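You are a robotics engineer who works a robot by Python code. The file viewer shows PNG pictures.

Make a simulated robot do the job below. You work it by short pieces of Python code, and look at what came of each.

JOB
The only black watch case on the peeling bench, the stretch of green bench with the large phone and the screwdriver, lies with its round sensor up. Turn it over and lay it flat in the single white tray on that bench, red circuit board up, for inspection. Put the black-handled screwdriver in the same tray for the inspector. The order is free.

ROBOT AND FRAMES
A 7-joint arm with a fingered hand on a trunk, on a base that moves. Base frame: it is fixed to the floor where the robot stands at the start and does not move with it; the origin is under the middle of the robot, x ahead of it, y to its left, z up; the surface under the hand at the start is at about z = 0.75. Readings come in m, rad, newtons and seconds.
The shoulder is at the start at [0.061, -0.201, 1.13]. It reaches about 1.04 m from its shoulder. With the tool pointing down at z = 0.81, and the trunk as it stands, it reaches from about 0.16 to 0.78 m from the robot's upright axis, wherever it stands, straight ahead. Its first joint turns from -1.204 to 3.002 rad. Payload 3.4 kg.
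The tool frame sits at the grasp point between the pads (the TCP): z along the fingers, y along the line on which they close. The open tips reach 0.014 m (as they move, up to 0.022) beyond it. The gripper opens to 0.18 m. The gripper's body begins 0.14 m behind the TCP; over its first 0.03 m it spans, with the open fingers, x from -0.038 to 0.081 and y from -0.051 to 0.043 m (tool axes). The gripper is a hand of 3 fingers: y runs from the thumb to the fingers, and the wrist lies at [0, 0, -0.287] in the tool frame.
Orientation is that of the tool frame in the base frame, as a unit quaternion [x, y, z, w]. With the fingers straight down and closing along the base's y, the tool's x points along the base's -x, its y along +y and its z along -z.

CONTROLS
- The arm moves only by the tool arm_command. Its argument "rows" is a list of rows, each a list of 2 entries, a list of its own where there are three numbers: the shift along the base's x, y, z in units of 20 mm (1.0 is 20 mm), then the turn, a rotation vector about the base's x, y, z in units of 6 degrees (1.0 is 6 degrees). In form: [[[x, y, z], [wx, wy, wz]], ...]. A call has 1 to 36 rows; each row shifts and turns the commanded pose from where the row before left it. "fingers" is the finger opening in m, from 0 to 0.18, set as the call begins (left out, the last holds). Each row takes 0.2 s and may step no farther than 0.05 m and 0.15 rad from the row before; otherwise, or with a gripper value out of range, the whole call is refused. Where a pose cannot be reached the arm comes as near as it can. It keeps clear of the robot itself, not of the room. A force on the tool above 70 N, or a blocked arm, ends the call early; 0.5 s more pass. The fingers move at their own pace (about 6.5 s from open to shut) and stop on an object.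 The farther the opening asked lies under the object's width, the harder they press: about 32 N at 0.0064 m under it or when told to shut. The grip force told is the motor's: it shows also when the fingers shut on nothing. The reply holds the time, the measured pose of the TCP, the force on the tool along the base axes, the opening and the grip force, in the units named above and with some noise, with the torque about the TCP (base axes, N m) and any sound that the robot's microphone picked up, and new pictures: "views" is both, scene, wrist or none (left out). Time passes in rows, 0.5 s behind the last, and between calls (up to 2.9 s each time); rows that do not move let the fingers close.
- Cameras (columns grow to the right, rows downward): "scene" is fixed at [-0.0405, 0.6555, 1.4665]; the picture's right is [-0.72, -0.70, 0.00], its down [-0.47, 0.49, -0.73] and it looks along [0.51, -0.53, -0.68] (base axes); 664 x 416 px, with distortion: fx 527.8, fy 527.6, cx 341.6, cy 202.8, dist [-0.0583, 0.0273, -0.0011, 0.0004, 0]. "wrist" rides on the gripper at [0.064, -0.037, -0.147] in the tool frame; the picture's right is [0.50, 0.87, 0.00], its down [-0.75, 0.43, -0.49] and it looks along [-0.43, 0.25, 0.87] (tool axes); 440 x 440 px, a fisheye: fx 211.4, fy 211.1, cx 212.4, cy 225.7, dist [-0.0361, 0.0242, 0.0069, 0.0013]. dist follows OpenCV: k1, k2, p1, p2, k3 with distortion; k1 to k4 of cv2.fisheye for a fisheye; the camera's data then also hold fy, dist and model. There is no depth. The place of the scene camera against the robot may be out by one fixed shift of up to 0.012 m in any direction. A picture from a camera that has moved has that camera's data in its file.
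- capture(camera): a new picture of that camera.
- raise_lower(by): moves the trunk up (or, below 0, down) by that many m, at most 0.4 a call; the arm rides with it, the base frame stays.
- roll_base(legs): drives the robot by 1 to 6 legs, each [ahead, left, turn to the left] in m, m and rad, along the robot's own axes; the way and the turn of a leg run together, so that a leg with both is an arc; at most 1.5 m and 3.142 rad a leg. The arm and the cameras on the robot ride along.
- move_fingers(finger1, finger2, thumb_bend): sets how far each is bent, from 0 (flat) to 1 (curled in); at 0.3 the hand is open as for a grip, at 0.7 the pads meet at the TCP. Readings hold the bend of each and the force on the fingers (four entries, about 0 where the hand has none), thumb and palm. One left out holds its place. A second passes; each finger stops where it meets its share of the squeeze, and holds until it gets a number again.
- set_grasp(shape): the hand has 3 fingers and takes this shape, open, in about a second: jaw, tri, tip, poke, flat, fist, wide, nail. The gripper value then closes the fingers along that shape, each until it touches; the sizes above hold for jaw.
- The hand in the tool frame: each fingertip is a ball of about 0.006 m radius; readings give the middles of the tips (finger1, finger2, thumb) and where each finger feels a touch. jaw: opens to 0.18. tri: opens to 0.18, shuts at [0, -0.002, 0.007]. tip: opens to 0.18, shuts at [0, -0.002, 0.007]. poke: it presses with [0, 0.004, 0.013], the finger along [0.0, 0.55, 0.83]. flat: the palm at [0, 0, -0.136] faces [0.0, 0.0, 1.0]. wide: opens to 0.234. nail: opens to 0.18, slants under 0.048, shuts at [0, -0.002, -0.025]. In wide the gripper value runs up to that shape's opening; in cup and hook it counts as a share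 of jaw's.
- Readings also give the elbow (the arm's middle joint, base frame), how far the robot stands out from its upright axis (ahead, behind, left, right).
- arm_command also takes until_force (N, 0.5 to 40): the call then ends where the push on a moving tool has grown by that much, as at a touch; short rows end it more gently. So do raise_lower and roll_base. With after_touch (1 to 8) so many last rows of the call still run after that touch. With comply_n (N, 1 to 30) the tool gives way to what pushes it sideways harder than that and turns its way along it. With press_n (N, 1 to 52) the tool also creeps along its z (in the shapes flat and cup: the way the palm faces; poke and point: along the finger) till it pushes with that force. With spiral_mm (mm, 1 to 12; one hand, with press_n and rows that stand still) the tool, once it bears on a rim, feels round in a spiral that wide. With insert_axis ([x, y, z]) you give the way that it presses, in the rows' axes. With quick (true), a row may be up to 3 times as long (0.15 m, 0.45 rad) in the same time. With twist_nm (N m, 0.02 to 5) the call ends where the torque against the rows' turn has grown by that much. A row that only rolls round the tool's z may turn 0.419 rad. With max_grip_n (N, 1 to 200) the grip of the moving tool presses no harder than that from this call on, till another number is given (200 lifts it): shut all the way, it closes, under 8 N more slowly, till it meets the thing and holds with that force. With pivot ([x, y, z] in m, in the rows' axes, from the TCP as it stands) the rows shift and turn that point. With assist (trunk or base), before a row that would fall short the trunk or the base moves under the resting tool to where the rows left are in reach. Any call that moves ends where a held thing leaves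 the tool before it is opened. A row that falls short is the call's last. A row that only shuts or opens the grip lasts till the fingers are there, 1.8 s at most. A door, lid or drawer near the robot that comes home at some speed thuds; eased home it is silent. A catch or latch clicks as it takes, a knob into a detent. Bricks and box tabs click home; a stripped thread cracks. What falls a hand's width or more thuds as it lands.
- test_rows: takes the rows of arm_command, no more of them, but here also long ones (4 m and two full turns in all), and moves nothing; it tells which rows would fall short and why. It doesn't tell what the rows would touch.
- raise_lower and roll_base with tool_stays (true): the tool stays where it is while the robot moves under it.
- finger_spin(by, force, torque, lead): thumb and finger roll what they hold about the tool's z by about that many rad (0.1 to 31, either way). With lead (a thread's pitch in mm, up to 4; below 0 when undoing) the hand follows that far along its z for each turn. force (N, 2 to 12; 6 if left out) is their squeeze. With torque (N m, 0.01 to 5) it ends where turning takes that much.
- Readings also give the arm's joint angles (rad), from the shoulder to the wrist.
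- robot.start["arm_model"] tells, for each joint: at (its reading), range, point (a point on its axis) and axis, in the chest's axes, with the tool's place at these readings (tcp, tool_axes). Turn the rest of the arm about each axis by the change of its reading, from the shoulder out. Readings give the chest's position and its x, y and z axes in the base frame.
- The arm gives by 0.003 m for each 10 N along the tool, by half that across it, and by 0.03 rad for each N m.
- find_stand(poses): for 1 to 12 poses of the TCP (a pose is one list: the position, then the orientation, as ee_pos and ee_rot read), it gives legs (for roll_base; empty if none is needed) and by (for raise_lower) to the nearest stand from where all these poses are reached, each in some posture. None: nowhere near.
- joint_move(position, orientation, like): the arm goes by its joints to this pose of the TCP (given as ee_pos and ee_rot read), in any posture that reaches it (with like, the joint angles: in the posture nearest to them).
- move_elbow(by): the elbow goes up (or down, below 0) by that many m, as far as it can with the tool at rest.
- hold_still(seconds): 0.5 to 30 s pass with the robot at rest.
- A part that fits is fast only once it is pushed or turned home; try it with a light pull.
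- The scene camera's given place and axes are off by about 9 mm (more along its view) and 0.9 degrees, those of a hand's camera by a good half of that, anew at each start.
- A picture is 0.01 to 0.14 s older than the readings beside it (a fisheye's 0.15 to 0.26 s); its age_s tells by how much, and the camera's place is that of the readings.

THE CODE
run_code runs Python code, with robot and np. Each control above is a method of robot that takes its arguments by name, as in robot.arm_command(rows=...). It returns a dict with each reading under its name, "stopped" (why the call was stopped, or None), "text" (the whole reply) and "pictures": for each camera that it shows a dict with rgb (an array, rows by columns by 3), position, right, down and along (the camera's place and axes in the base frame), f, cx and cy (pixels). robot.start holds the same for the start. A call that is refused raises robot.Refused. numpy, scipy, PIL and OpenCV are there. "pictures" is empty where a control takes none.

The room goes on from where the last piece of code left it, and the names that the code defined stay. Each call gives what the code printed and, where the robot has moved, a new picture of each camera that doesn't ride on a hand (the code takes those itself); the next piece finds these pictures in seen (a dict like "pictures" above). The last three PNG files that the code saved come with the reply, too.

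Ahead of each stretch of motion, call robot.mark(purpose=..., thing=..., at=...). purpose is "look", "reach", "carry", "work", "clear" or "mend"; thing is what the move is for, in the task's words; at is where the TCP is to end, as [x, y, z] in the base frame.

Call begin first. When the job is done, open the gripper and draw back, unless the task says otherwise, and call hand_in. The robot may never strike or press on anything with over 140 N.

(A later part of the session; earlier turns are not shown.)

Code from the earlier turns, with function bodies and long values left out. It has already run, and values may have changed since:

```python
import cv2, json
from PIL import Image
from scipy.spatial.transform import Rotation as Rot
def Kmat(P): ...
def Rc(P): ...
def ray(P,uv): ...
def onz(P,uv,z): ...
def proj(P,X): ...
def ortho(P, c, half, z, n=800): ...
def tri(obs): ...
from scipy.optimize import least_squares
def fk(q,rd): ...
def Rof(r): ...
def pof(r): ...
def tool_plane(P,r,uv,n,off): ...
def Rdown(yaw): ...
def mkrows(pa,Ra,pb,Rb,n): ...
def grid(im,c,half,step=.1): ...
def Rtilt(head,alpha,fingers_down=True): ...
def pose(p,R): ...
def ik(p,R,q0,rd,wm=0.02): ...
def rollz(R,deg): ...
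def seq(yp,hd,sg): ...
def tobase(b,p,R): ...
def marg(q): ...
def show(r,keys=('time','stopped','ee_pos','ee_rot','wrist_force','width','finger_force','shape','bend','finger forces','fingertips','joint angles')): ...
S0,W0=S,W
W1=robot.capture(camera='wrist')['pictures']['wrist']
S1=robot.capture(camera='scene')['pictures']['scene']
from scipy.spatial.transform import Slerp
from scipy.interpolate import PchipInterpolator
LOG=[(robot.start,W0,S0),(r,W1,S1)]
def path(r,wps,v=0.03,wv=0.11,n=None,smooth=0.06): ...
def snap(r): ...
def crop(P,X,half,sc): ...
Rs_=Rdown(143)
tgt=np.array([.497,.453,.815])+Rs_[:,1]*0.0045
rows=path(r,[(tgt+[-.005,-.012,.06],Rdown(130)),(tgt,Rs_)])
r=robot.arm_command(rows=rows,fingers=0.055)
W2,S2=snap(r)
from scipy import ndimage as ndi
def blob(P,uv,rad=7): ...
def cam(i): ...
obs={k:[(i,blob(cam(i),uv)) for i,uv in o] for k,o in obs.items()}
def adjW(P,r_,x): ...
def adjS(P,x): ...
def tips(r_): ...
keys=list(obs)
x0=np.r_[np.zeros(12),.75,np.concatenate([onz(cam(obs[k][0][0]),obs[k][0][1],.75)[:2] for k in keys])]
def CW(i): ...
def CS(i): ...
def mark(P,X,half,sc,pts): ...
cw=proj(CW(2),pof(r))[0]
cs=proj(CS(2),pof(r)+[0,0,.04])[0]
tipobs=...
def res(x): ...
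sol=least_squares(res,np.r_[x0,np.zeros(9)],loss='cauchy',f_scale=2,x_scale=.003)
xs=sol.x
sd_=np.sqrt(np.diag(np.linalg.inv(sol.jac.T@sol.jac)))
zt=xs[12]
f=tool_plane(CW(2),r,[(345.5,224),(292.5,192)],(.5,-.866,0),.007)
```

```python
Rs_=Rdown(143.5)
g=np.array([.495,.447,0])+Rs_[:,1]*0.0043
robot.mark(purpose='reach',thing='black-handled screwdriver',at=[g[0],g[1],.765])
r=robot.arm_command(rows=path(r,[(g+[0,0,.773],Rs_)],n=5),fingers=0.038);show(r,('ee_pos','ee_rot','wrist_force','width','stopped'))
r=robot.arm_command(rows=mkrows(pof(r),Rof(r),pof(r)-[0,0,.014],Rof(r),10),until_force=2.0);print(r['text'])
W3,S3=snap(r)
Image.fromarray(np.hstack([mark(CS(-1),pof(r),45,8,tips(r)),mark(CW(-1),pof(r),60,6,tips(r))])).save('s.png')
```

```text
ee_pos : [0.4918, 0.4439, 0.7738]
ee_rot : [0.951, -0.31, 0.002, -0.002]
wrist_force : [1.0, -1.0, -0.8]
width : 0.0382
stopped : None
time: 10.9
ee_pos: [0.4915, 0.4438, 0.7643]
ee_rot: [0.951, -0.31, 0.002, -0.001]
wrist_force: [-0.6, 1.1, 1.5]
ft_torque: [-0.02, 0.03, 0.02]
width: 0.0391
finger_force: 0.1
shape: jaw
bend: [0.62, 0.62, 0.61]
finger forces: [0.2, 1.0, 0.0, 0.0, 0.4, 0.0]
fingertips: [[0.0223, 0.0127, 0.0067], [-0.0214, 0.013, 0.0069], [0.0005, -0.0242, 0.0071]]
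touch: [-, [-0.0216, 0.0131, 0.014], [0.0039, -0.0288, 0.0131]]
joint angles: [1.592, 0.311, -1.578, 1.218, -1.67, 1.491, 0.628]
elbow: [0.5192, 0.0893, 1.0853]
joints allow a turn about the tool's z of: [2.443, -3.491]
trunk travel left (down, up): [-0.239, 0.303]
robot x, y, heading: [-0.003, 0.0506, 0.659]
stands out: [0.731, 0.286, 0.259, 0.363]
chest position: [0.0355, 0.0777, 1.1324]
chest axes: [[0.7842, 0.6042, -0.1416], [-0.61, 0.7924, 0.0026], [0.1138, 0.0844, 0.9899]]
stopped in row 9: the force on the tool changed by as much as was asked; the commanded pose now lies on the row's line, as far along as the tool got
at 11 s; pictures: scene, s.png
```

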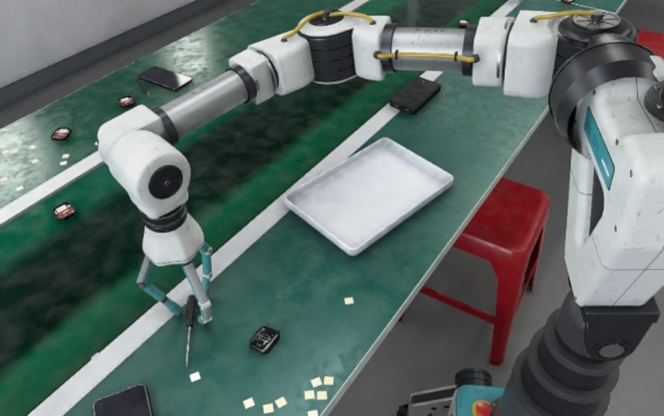

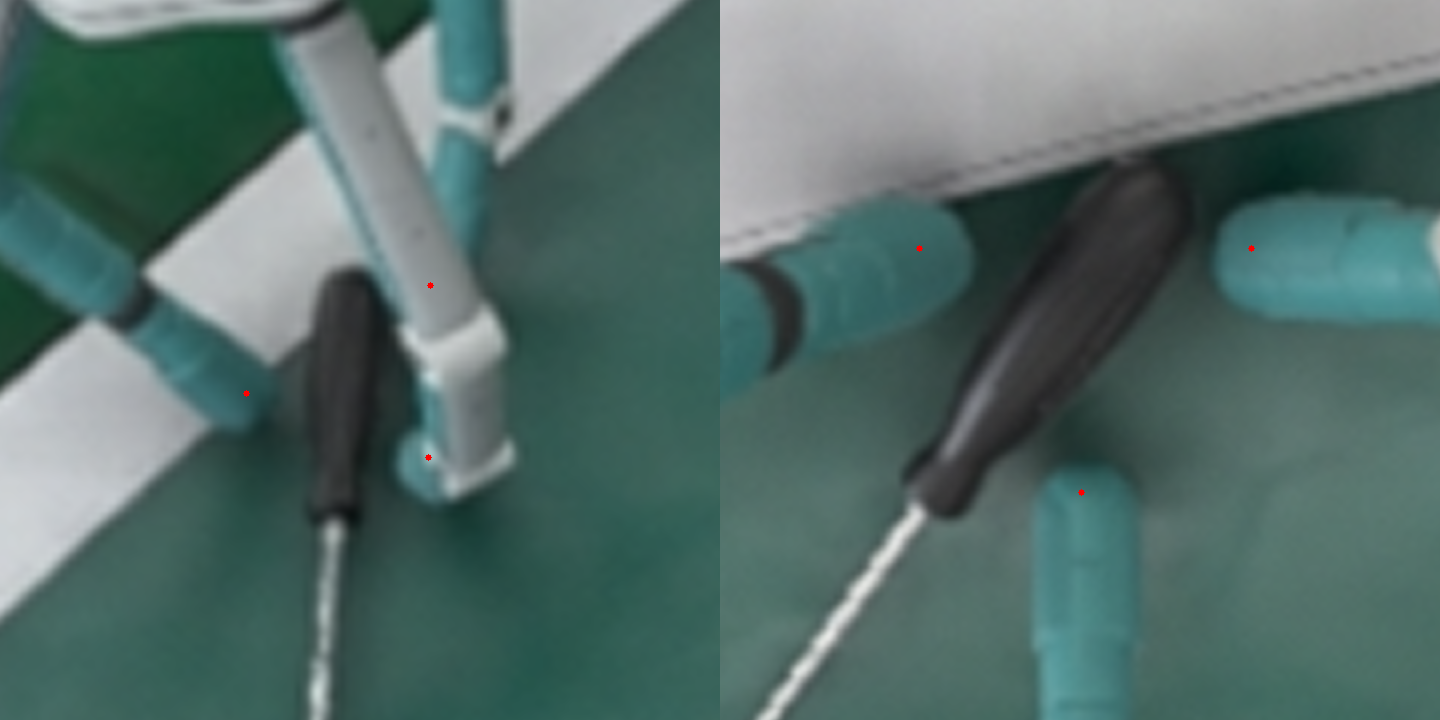

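```python
Z=[[0,0,0],[0,0,0]]
K=('time','stopped','ee_pos','wrist_force','width','finger_force','bend','finger forces','fingertips','touch','sound')
r=robot.arm_command(rows=[[[0,0,.025],[0,0,0]]]+[Z]*4,fingers=0.0,max_grip_n=12);show(r,K)
if r['width']>0.012 and sum(r['finger forces'])>4:
    robot.mark(purpose='carry',thing='black-handled screwdriver',at=[.505,-.05,.768])
    r=robot.arm_command(rows=path(r,[(pof(r)+[0,-.003,.04],Rs_)],n=5));show(r,K)
W4,S4=snap(r)
Image.fromarray(np.hstack([mark(CS(-1),pof(r),60,6,tips(r)),mark(CW(-1),pof(r),90,4,tips(r))])).save('s.png')
Image.fromarray(np.hstack([grid(ortho(P,(.48,.03),.18,.77,720),(.48,.03),.18,.05) for P in (CS(0),CW(0))])).save('z.png')
```

```text
time : 13.3
stopped : None
ee_pos : [0.4901, 0.4439, 0.7658]
wrist_force : [0.3, 0.5, 2.5]
width : 0.0185
finger_force : 5.0
bend : [0.7, 0.7, 0.65]
finger forces : [4.9, 4.8, 0.1, 0.1, 7.8, 0.0]
fingertips : [[0.0049, 0.0062, 0.0045], [-0.0057, 0.0067, 0.0052], [0.0004, -0.0147, 0.007]]
touch : [[0.0051, 0.0042, 0.0056], [-0.0036, 0.0052, 0.0064], [-0.0002, -0.0116, 0.0093]]
time : 14.8
stopped : None
ee_pos : [0.4919, 0.442, 0.805]
wrist_force : [0.3, 0.4, -0.6]
width : 0.014
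finger_force : 5.1
bend : [0.69, 0.69, 0.67]
finger forces : [2.2, 2.8, 0.0, 0.1, 4.5, 0.0]
fingertips : [[0.0064, 0.0069, 0.0058], [-0.0052, 0.0067, 0.0059], [-0.0003, -0.0135, 0.0067]]
touch : [[0.0063, 0.0027, 0.01], [-0.0063, 0.0026, 0.0101], [-0.0002, -0.0098, 0.0095]]
at 15 s; pictures: scene, s.png, z.png
```

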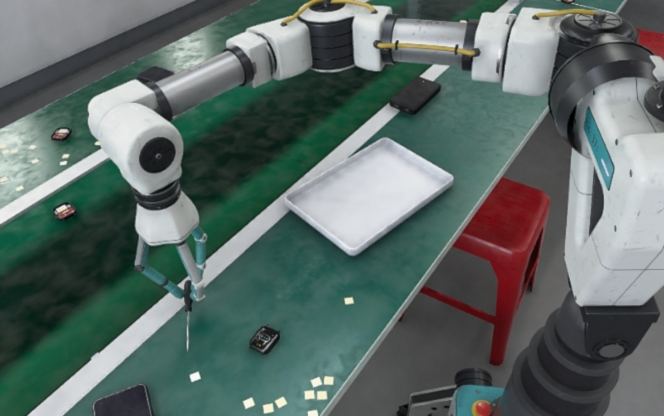

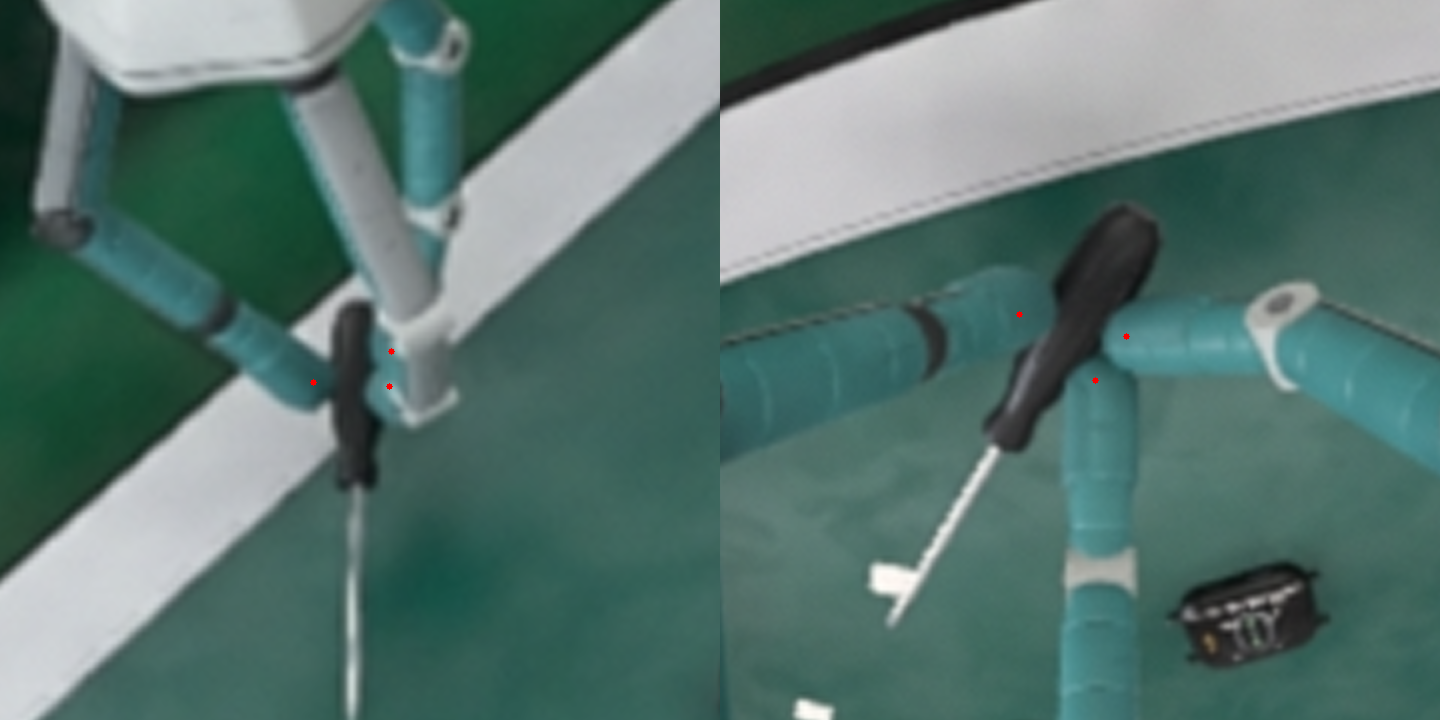

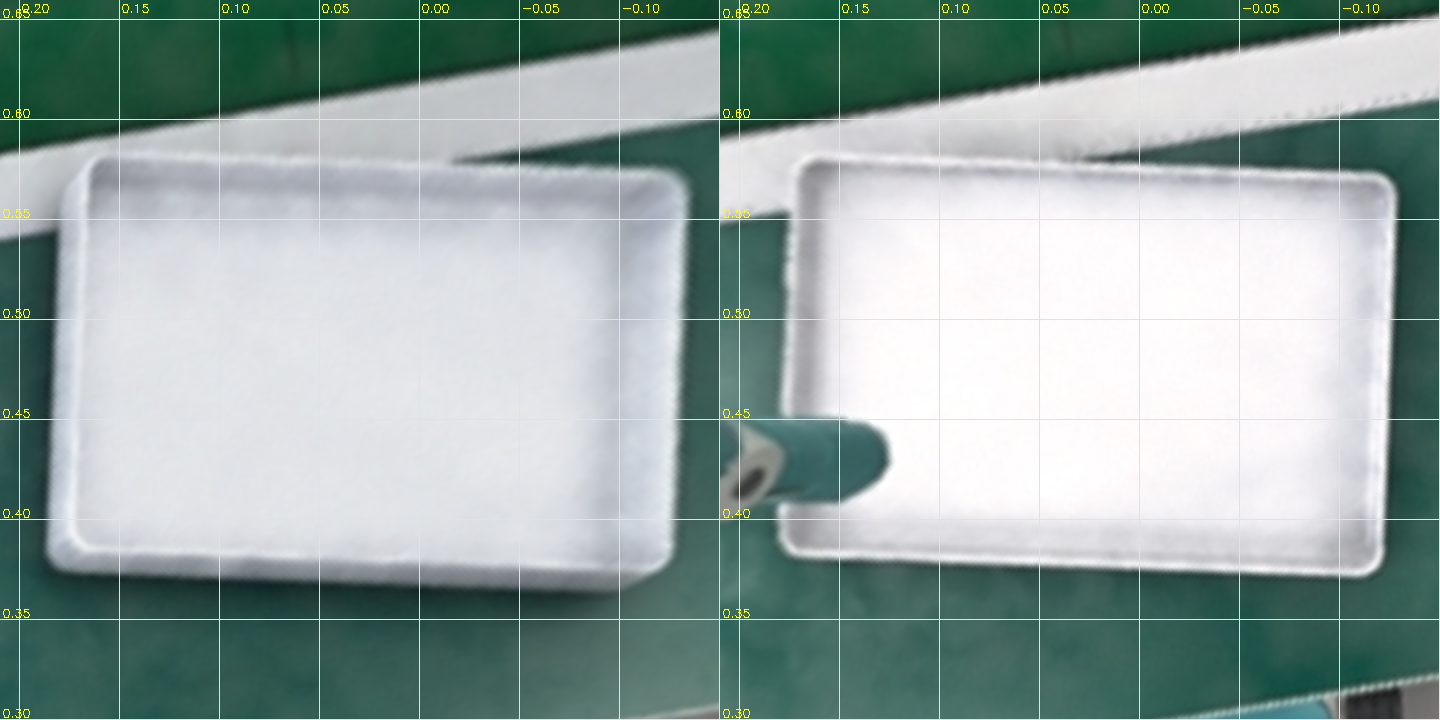

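```python
Rq=Rdown(176)
robot.mark(purpose='carry',thing='black-handled screwdriver',at=[.513,-.04,.768])
rows=path(r,[([.495,.36,.825],Rdown(149)),([.511,.0,.82],Rdown(174)),([.513,-.04,.783],Rq)],v=.028)
t=robot.test_rows(rows=rows)['text'];print(len(rows),t)
if t.startswith('every'):
    r=robot.arm_command(rows=rows);show(r,K+('joint angles','ee_rot'))
W5,S5=snap(r)
Image.fromarray(np.hstack([mark(CS(-1),pof(r),72,5,tips(r)),mark(CW(-1),pof(r),180,2,tips(r))])).save('s.png')
```

```text
20 every row is in reach
fingertips at the last pose, as now bent (base frame): [[0.519, -0.049, 0.777], [0.507, -0.048, 0.776], [0.514, -0.027, 0.776]]
time : 19.4
stopped : None
ee_pos : [0.5133, -0.041, 0.782]
wrist_force : [0.8, 0.4, -1.0]
width : 0.014
finger_force : 5.3
bend : [0.69, 0.69, 0.67]
finger forces : [2.3, 2.8, 0.0, 0.0, 4.4, 0.0]
fingertips : [[0.0064, 0.0069, 0.0058], [-0.0052, 0.0067, 0.0059], [-0.0003, -0.0135, 0.0067]]
touch : [[0.0066, 0.003, 0.0106], [-0.0059, 0.0034, 0.0101], [-0.0004, -0.0097, 0.0095]]
joint angles : [1.518, 1.648, -1.557, 2.168, -1.665, 1.419, -0.312]
ee_rot : [0.999, -0.038, 0.0, 0.0]
at 19 s; pictures: scene, s.png
```

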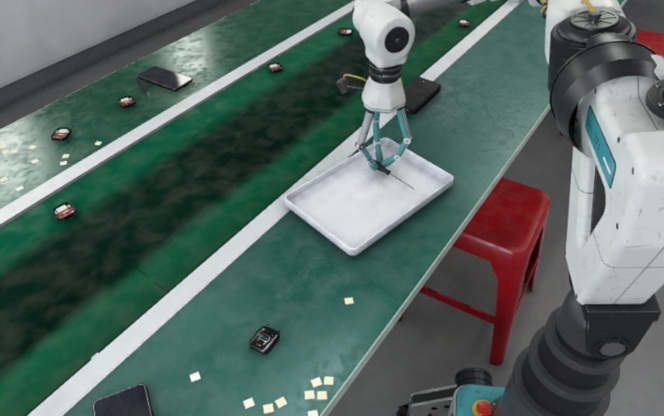

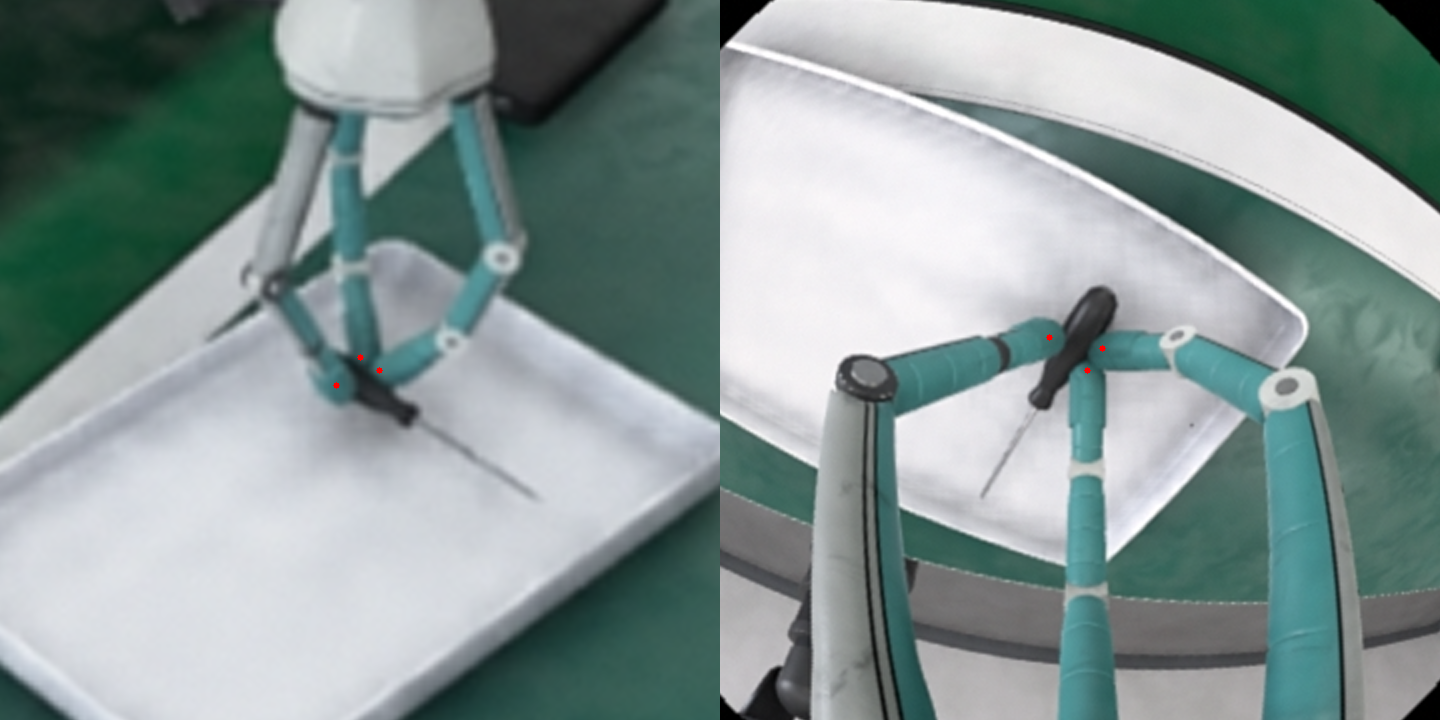

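```python
r=robot.arm_command(rows=mkrows(pof(r),Rof(r),pof(r)-[0,0,.02],Rof(r),10),until_force=2.5);show(r,K)
r_tray=r
if r['stopped']:
    robot.mark(purpose='clear',thing='black-handled screwdriver',at=[.513,-.04,.82])
    r=robot.arm_command(rows=[Z]*3,fingers=0.05);show(r,K)
W6,S6=snap(r)
Image.fromarray(np.hstack([mark(CS(-1),pof(r),72,5,tips(r)),mark(CW(-1),pof(r),180,2,tips(r))])).save('s.png')
wc=np.array([.365,.4,.756])
Image.fromarray(np.hstack([crop(CS(0),wc,25,12),crop(CW(3),wc,30,10),crop(CW(4),wc,25,12)])).save('z.png')
```

```text
time : 21.4
stopped : stopped in row 7: the force on the tool changed by as much as was asked; the commanded pose now lies on the row's line, as far along as the tool got
ee_pos : [0.513, -0.0411, 0.7725]
wrist_force : [0.1, 0.1, 1.6]
width : 0.014
finger_force : 4.9
bend : [0.69, 0.69, 0.67]
finger forces : [2.8, 3.3, 0.1, 0.1, 5.3, 0.1]
fingertips : [[0.0064, 0.0069, 0.0058], [-0.0052, 0.0067, 0.0059], [-0.0003, -0.0135, 0.0067]]
touch : [[0.0054, 0.0031, 0.0085], [-0.0063, 0.0027, 0.0106], [-0.0004, -0.0104, 0.0089]]
time : 22.7
stopped : None
ee_pos : [0.5142, -0.0408, 0.7721]
wrist_force : [-0.1, 0.8, -0.1]
width : 0.0502
finger_force : 0.1
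bend : [0.59, 0.59, 0.59]
finger forces : [0.0, 0.1, 0.0, 0.0, 0.0, 0.0]
fingertips : [[0.0268, 0.0158, 0.0067], [-0.0268, 0.0167, 0.0068], [-0.0003, -0.0305, 0.0074]]
at 23 s; pictures: scene, s.png, z.png
```

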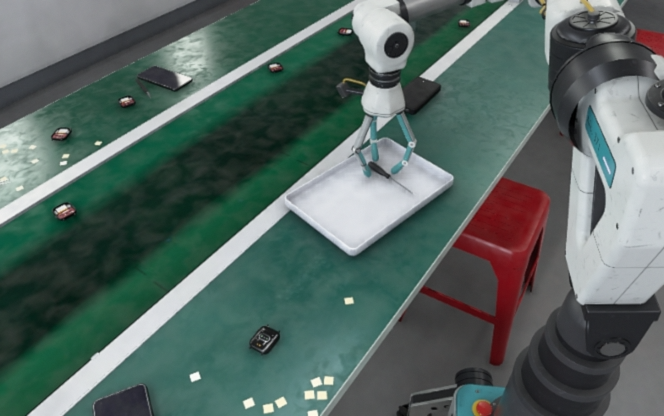

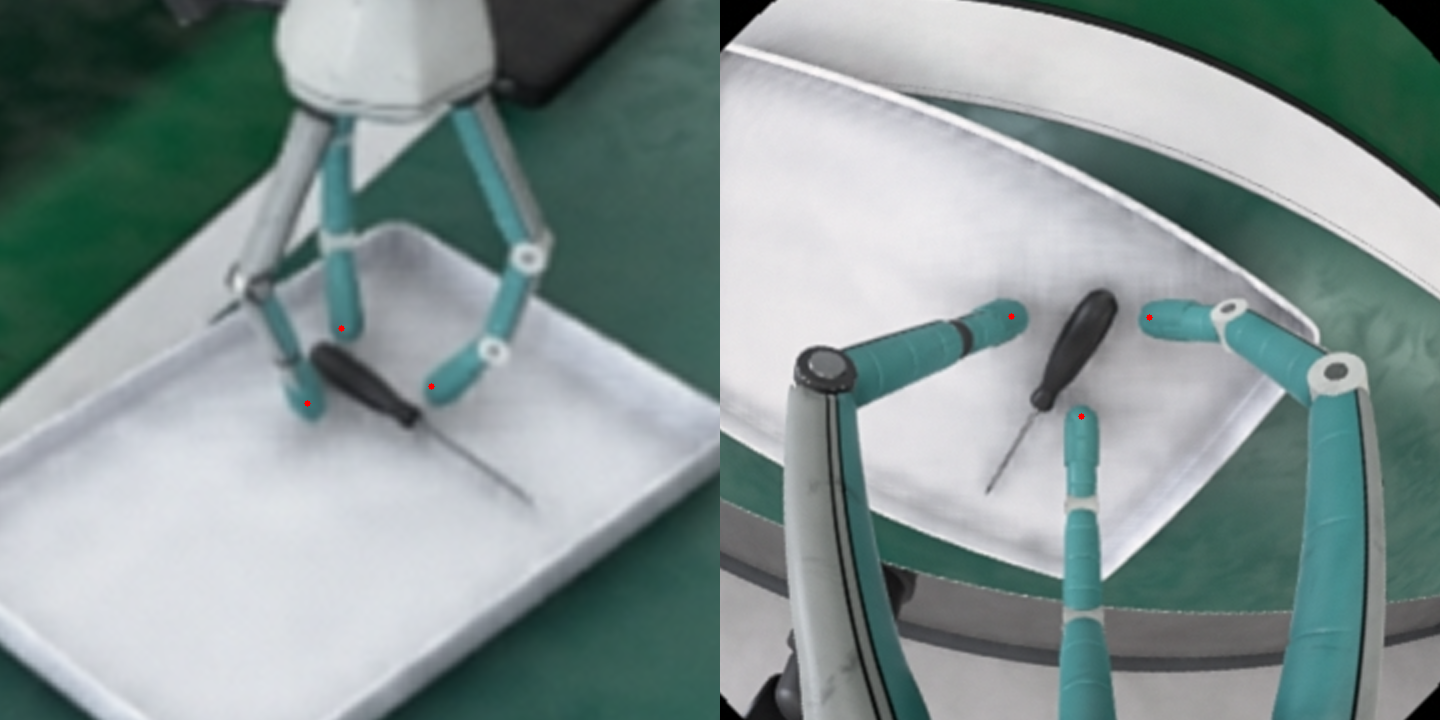

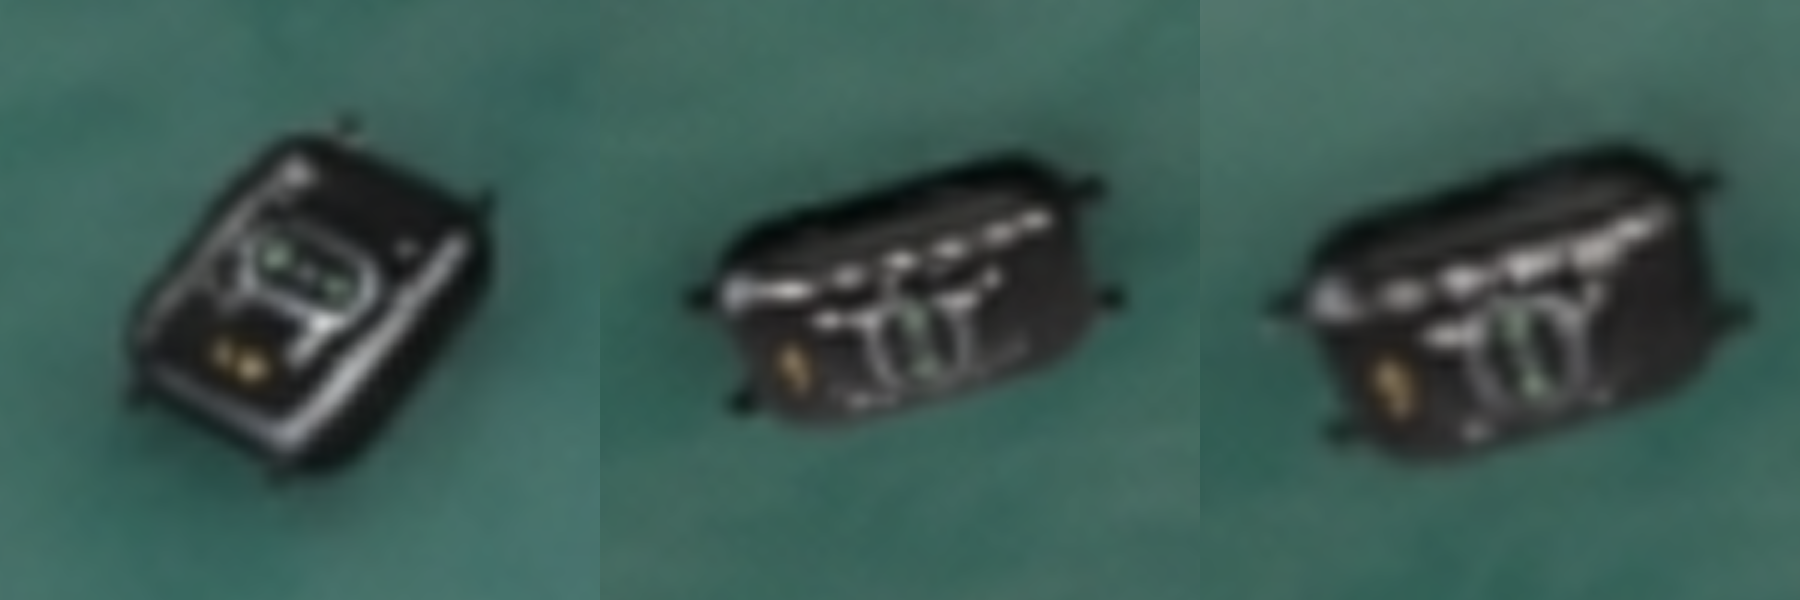

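```python
def wmodel(x):
    cx,cy,hd,L,Wd,H,rc,ch=x;pts=[]
    for z,ins in [(0,.0005),(.001,0),(H-ch,0),(H-.3*ch,.3*ch),(H,ch)]:
        for sx,sy,a0 in[(1,1,0),(-1,1,90),(-1,-1,180),(1,-1,270)]:
            for a in np.radians(np.linspace(a0,a0+90,7)):
                pts.append([sx*(L/2-rc)+(rc-ins)*np.cos(a),sy*(Wd/2-rc)+(rc-ins)*np.sin(a),z])
    return np.array(pts)@Rot.from_euler('z',hd).as_matrix().T+[cx,cy,.7503]
cams=[CS(0),CW(1),CW(2),CW(3),CW(4)];sil=[];sc=10;hf=30
dirs=np.array([[np.cos(a),np.sin(a)] for a in np.radians(np.arange(0,360,10))])
for P in cams:
    im=crop(P,wc,hf,sc).astype(float);g=im[...,1];bg=np.median(g)
    m=((g<(bg*.8+25)/2)|(im[...,0]>im[...,1]-8)).astype(np.uint8);m=ndi.binary_fill_holes(cv2.morphologyEx(m,cv2.MORPH_CLOSE,np.ones((15,15)))).astype(np.uint8)
    m=cv2.morphologyEx(m,cv2.MORPH_OPEN,cv2.getStructuringElement(cv2.MORPH_ELLIPSE,(75,75)))
    v,u=np.nonzero(m);uv=np.c_[u,v]/sc+proj(P,wc)[0]-hf;sil.append((uv@dirs.T).max(0))
def rs(x):
    M=wmodel(x[:8]);e=x[8:].reshape(-1,2)
    return np.concatenate([((proj(P,M)+e[i])@dirs.T).max(0)-sil[i] for i,P in enumerate(cams)]+[e.ravel()*.7])
so=least_squares(rs,np.r_[.365,.4,1.8,.044,.036,.011,.008,.003,np.zeros(10)],x_scale=np.r_[[.001]*2,.05,[.001]*5,np.ones(10)])
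print(so.x,np.degrees(so.x[2]),so.fun.std());wx=so.x[:8]
Image.fromarray(np.hstack([mark(P,wc,25,10,wmodel(wx)) for P in (cams[0],cams[2],cams[3])])).save('z.png')
cw=proj(CW(6),pof(r))[0];cs=proj(CS(6),pof(r))[0]
f=tool_plane(CS(6),r,[cs+(np.array(u)-360)/5 for u in [(528,257),(493,351),(433,388)]],(-.5,-.866,0),.006);print('f2',f,f@[-.866,.5,0])
f=tool_plane(CW(6),r,[cw+(np.array(u)-[1080,360])/2 for u in [(1336,371),(1231,307)]],(.5,-.866,0),.0065);print('f1',f,f@[.866,.5,0])
```

```text
[ 0.3634  0.3984  1.8145  0.0437  0.035   0.0101  0.0107  0.0053 -0.3659 -0.4547 -0.77    0.1384 -0.0527 -0.1032  0.0182 -0.1305  0.5561  0.7884] 103.96317493979377 0.26040734602942767
f2 [[-0.0612  0.0284 -0.074 ]
 [-0.0526  0.0235 -0.0238]
 [-0.0322  0.0116  0.0019]] [0.0672 0.0573 0.0337]
f1 [[ 0.0601  0.0272 -0.0761]
 [ 0.0521  0.0226 -0.0281]] [0.0656 0.0564]
at 23 s; pictures: z.png
```

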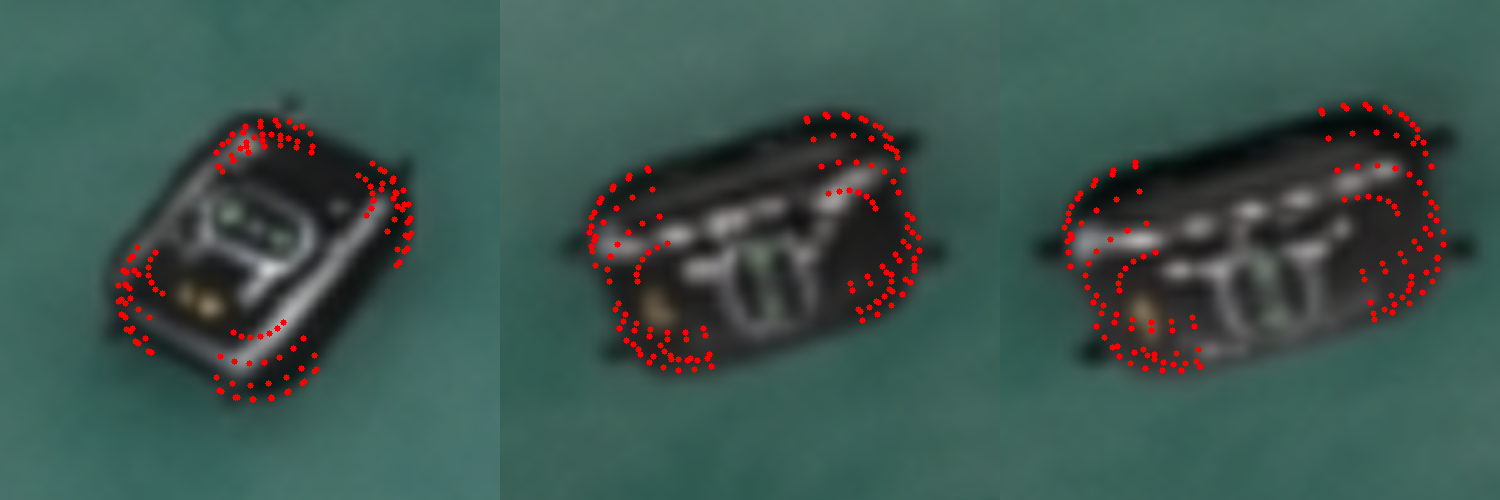

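```python
hd=103.5;hv=np.array([np.cos(np.radians(hd)),np.sin(np.radians(hd)),0]);UP=np.array([0,0,1.])
Rp=Rtilt(hd,30);PIN=np.array([0,.0135,.007])
wc=np.array([.3637,.399,.7565]);gp=wc-.006*hv;tp=gp-Rp@PIN
pre=tp+.028*UP-.012*hv
wps=[(pof(r)+[0,.003,.04],Rof(r)),([.485,.09,.85],Rtilt(92,75)),([.40,.31,.84],Rtilt(101,39)),(pre,Rp)]
rows=path(r,wps,v=.028)
def chain(p,R,L,n=2):
    o=[]
    for a,b in L: o+=mkrows(np.array(p,float),R,a,b,n);p,R=a,b
    return o
for hp in (-76,-92,-110):
    more=chain(pre,Rp,[(tp,Rp),(tp+.05*UP,Rp),([.42,.22,.84],Rtilt((hd+hp+180)/2,85)),([.48,.035,.81],Rtilt(hp,42,False)),([.48,.035,.775],Rtilt(hp,42,False)),([.48,.07,.77],Rtilt(hp,90,False))])
    print(hp,len(rows),robot.test_rows(rows=rows+more)['text'].split('\n')[0])
t=robot.test_rows(rows=rows)['text'];print(t)
if t.startswith('every'):
    robot.mark(purpose='reach',thing='black watch case',at=tp.tolist())
    r=robot.arm_command(rows=rows);show(r,K+('joint angles','ee_rot','elbow'))
    snap(r)
    Image.fromarray(np.hstack([mark(CS(-1),pof(r),72,5,tips(r)),mark(CW(-1),wc,72,5,np.r_[tips(r),wmodel(wx)[::2]])])).save('s.png')
    Image.fromarray(crop(CW(-1),wc,45,10)).save('z.png')
```

```text
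-76 20 every row is in reach
-92 20 every row is in reach
-110 20 every row is in reach
every row is in reach
fingertips at the last pose, as now bent (base frame): [[0.394, 0.386, 0.783], [0.341, 0.374, 0.783], [0.362, 0.403, 0.824]]
time : 28.2
stopped : None
ee_pos : [0.3675, 0.3817, 0.8]
wrist_force : [0.1, -0.4, 0.1]
width : 0.0501
finger_force : 0.1
bend : [0.59, 0.59, 0.59]
finger forces : [0.1, 0.1, 0.0, 0.1, 0.0, 0.0]
fingertips : [[0.0268, 0.0158, 0.0067], [-0.0268, 0.0167, 0.0068], [-0.0003, -0.0305, 0.0074]]
joint angles : [1.244, 1.018, -1.564, 2.079, -1.859, 0.316, -0.143]
ee_rot : [0.86, 0.103, -0.058, -0.496]
elbow : [0.5203, -0.192, 1.0264]
at 28 s; pictures: scene, s.png, z.png
```

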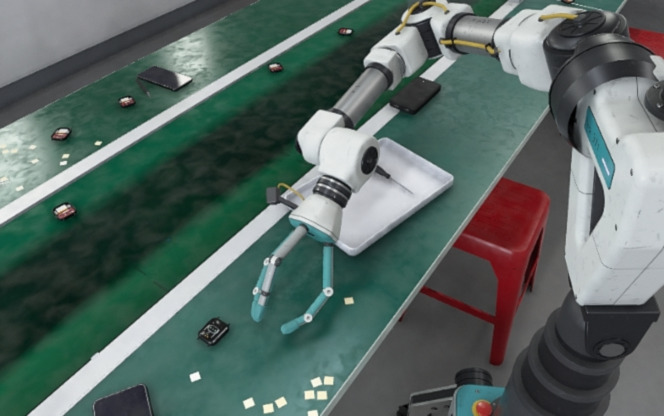

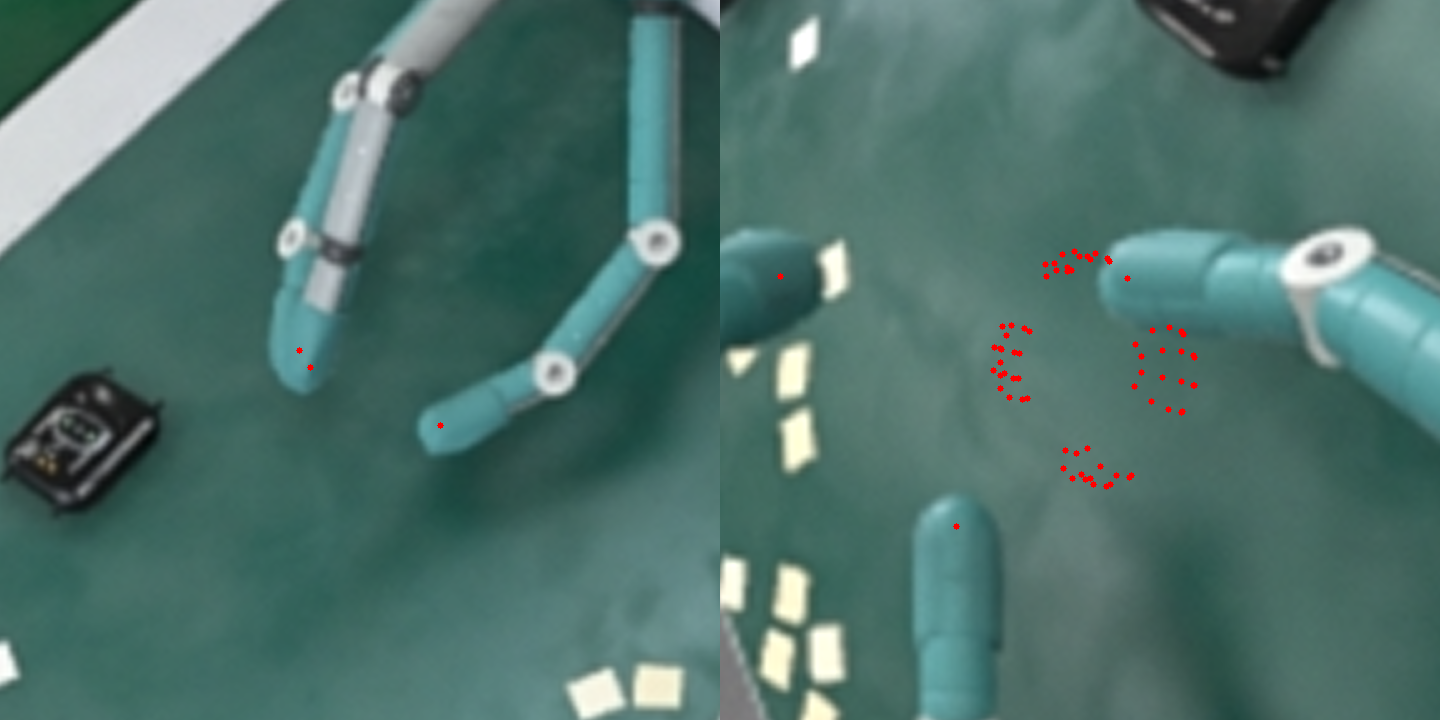

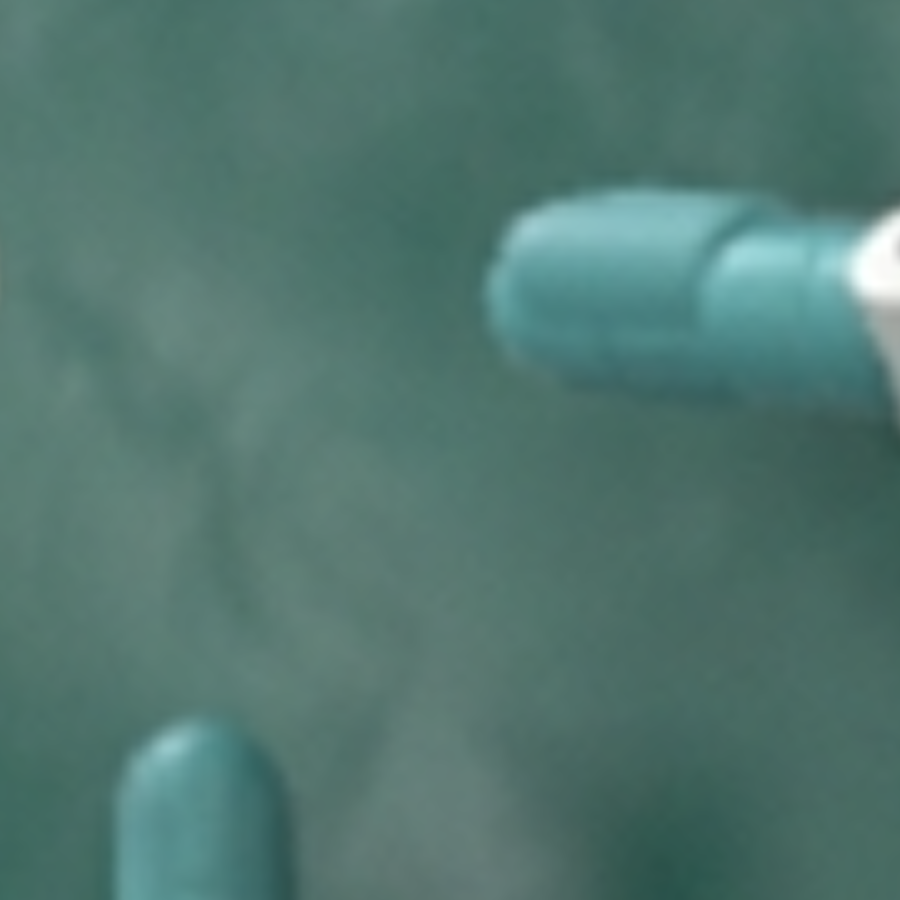

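```python
print(r['text'])
snap(r)
wc=onz(CS(-1),(213,330.5),.756);print(wc)
def fitwatch(cams,hfs,wc,hd0):
    sil=[]
    for P,hf in zip(cams,hfs):
        sc=300//hf
        im=crop(P,wc,hf,sc).astype(float);g=im[...,1];bg=np.median(g)
        m=((g<(bg*.8+25)/2)|(im[...,0]>im[...,1]-8)).astype(np.uint8);m=ndi.binary_fill_holes(cv2.morphologyEx(m,cv2.MORPH_CLOSE,np.ones((15,15)))).astype(np.uint8)
        m=cv2.morphologyEx(m,cv2.MORPH_OPEN,cv2.getStructuringElement(cv2.MORPH_ELLIPSE,(65,65)))
        L,_=ndi.label(m);v,u=np.nonzero(L==L[hf*sc,hf*sc]);uv=np.c_[u,v]/sc+proj(P,wc)[0]-hf;sil.append((uv@dirs.T).max(0))
    def rs(x):
        M=wmodel(np.r_[x[:3],wx[3:]]);e=x[3:].reshape(-1,2)
        return np.concatenate([((proj(P,M)+e[i])@dirs.T).max(0)-sil[i] for i,P in enumerate(cams)]+[e.ravel()*.7])
    so=least_squares(rs,np.r_[wc[:2],np.radians(hd0),np.zeros(2*len(cams))],x_scale=np.r_[[.001]*2,.05,np.ones(2*len(cams))])
    print(so.x,np.degrees(so.x[2]),so.fun.std());return np.r_[so.x[:3],wx[3:]]
a=fitwatch([CS(-1)],[25],wc,100);b=fitwatch([CW(-1)],[50],wc,100)
Image.fromarray(np.hstack([grid(ortho(P,wc,.04,.7555,600),wc,.04,.02) for P in (CS(-1),CW(-1))])).save('z.png')
Image.fromarray(LOG[-1][1]['rgb']).resize((880,880),Image.LANCZOS).save('w.png')
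```

```text
time: 28.2
ee_pos: [0.3675, 0.3817, 0.8]
ee_rot: [0.86, 0.103, -0.058, -0.496]
wrist_force: [0.1, -0.4, 0.1]
ft_torque: [0.0, 0.02, 0.01]
width: 0.0501
finger_force: 0.1
shape: jaw
bend: [0.59, 0.59, 0.59]
finger forces: [0.1, 0.1, 0.0, 0.1, 0.0, 0.0]
fingertips: [[0.0268, 0.0158, 0.0067], [-0.0268, 0.0167, 0.0068], [-0.0003, -0.0305, 0.0074]]
joint angles: [1.244, 1.018, -1.564, 2.079, -1.859, 0.316, -0.143]
elbow: [0.5203, -0.192, 1.0264]
joints allow a turn about the tool's z of: [4.189, -4.189]
trunk travel left (down, up): [-0.239, 0.304]
robot x, y, heading: [-0.003, 0.0506, 0.659]
stands out: [0.535, 0.286, 0.259, 0.586]
chest position: [0.0361, 0.0746, 1.1326]
chest axes: [[0.784, 0.6045, -0.1412], [-0.6101, 0.7923, 0.0045], [0.1146, 0.0826, 0.99]]
[0.4344 0.4459 0.756 ]
[ 0.4332  0.4461  1.7443  0.0073 -0.5532] 99.94029080364024 0.22236297953894835
[ 0.435   0.4397  1.7504 -1.2527 -1.0347] 100.28787795488161 0.34524072738059824
at 28 s; pictures: z.png, w.png
```

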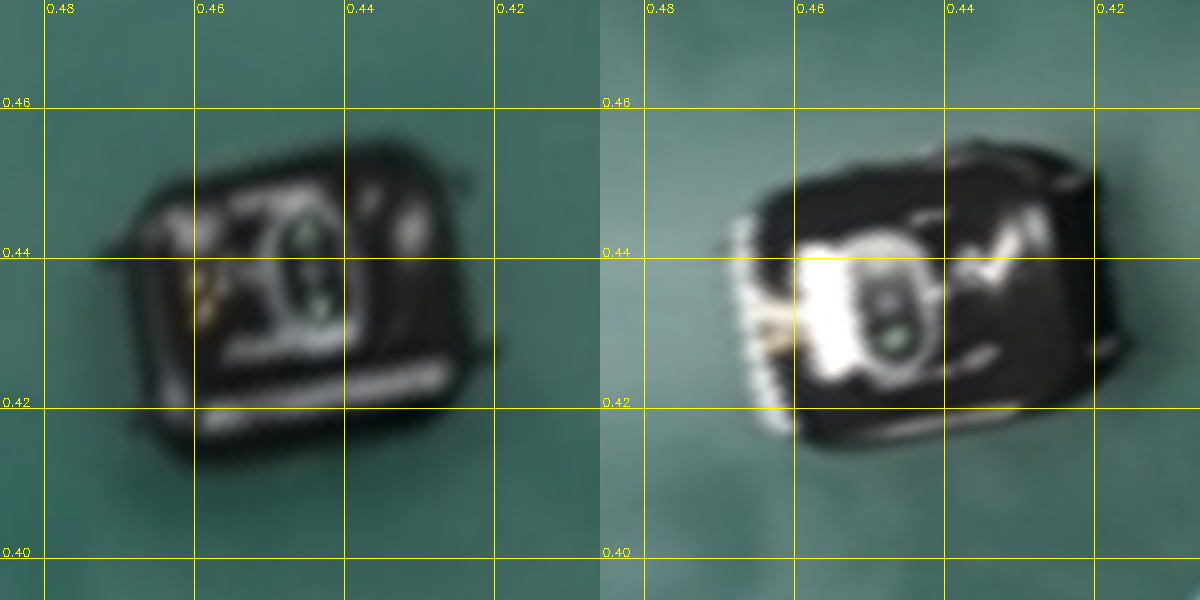

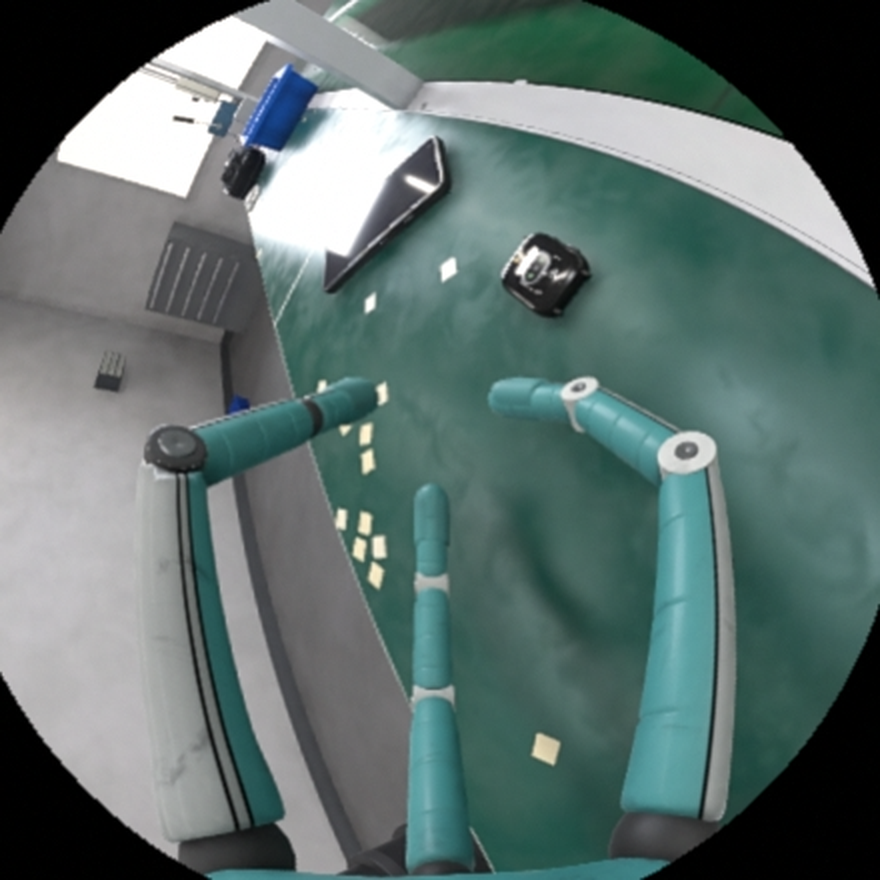

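```python
hd=100.3;hv=np.array([np.cos(np.radians(hd)),np.sin(np.radians(hd)),0])
Rp=Rtilt(hd,30)
wc=np.array([.4343,.4445,.7565]);gp=wc-.005*hv;tp=gp-Rp@PIN
pre=tp+.021*UP-.008*hv
robot.mark(purpose='reach',thing='black watch case',at=tp.tolist())
r=robot.arm_command(rows=path(r,[(pre,Rp)],n=6));show(r,K+('joint angles','ee_rot','elbow'))
snap(r);wx=np.r_[wc[:2],np.radians(hd),wx[3:]]
Image.fromarray(np.hstack([mark(CS(-1),wc,45,8,np.r_[tips(r),wmodel(wx)[::3]]),mark(CW(-1),wc,60,6,np.r_[tips(r),wmodel(wx)[::3]])])).save('s.png')
Image.fromarray(crop(CW(-1),wc,45,10)).save('z.png')
```

```text
time : 29.9
stopped : None
ee_pos : [0.436, 0.4332, 0.7927]
wrist_force : [0.1, 0.1, -0.1]
width : 0.0501
finger_force : 0.0
bend : [0.59, 0.59, 0.59]
finger forces : [0.1, 0.0, 0.0, 0.1, 0.0, 0.0]
fingertips : [[0.0268, 0.0158, 0.0067], [-0.0268, 0.0167, 0.0068], [-0.0003, -0.0305, 0.0074]]
joint angles : [1.285, 0.92, -1.593, 1.85, -1.58, 0.274, -0.391]
ee_rot : [0.862, 0.075, -0.044, -0.499]
elbow : [0.5321, -0.1536, 1.0209]
at 30 s; pictures: scene, s.png, z.png
```

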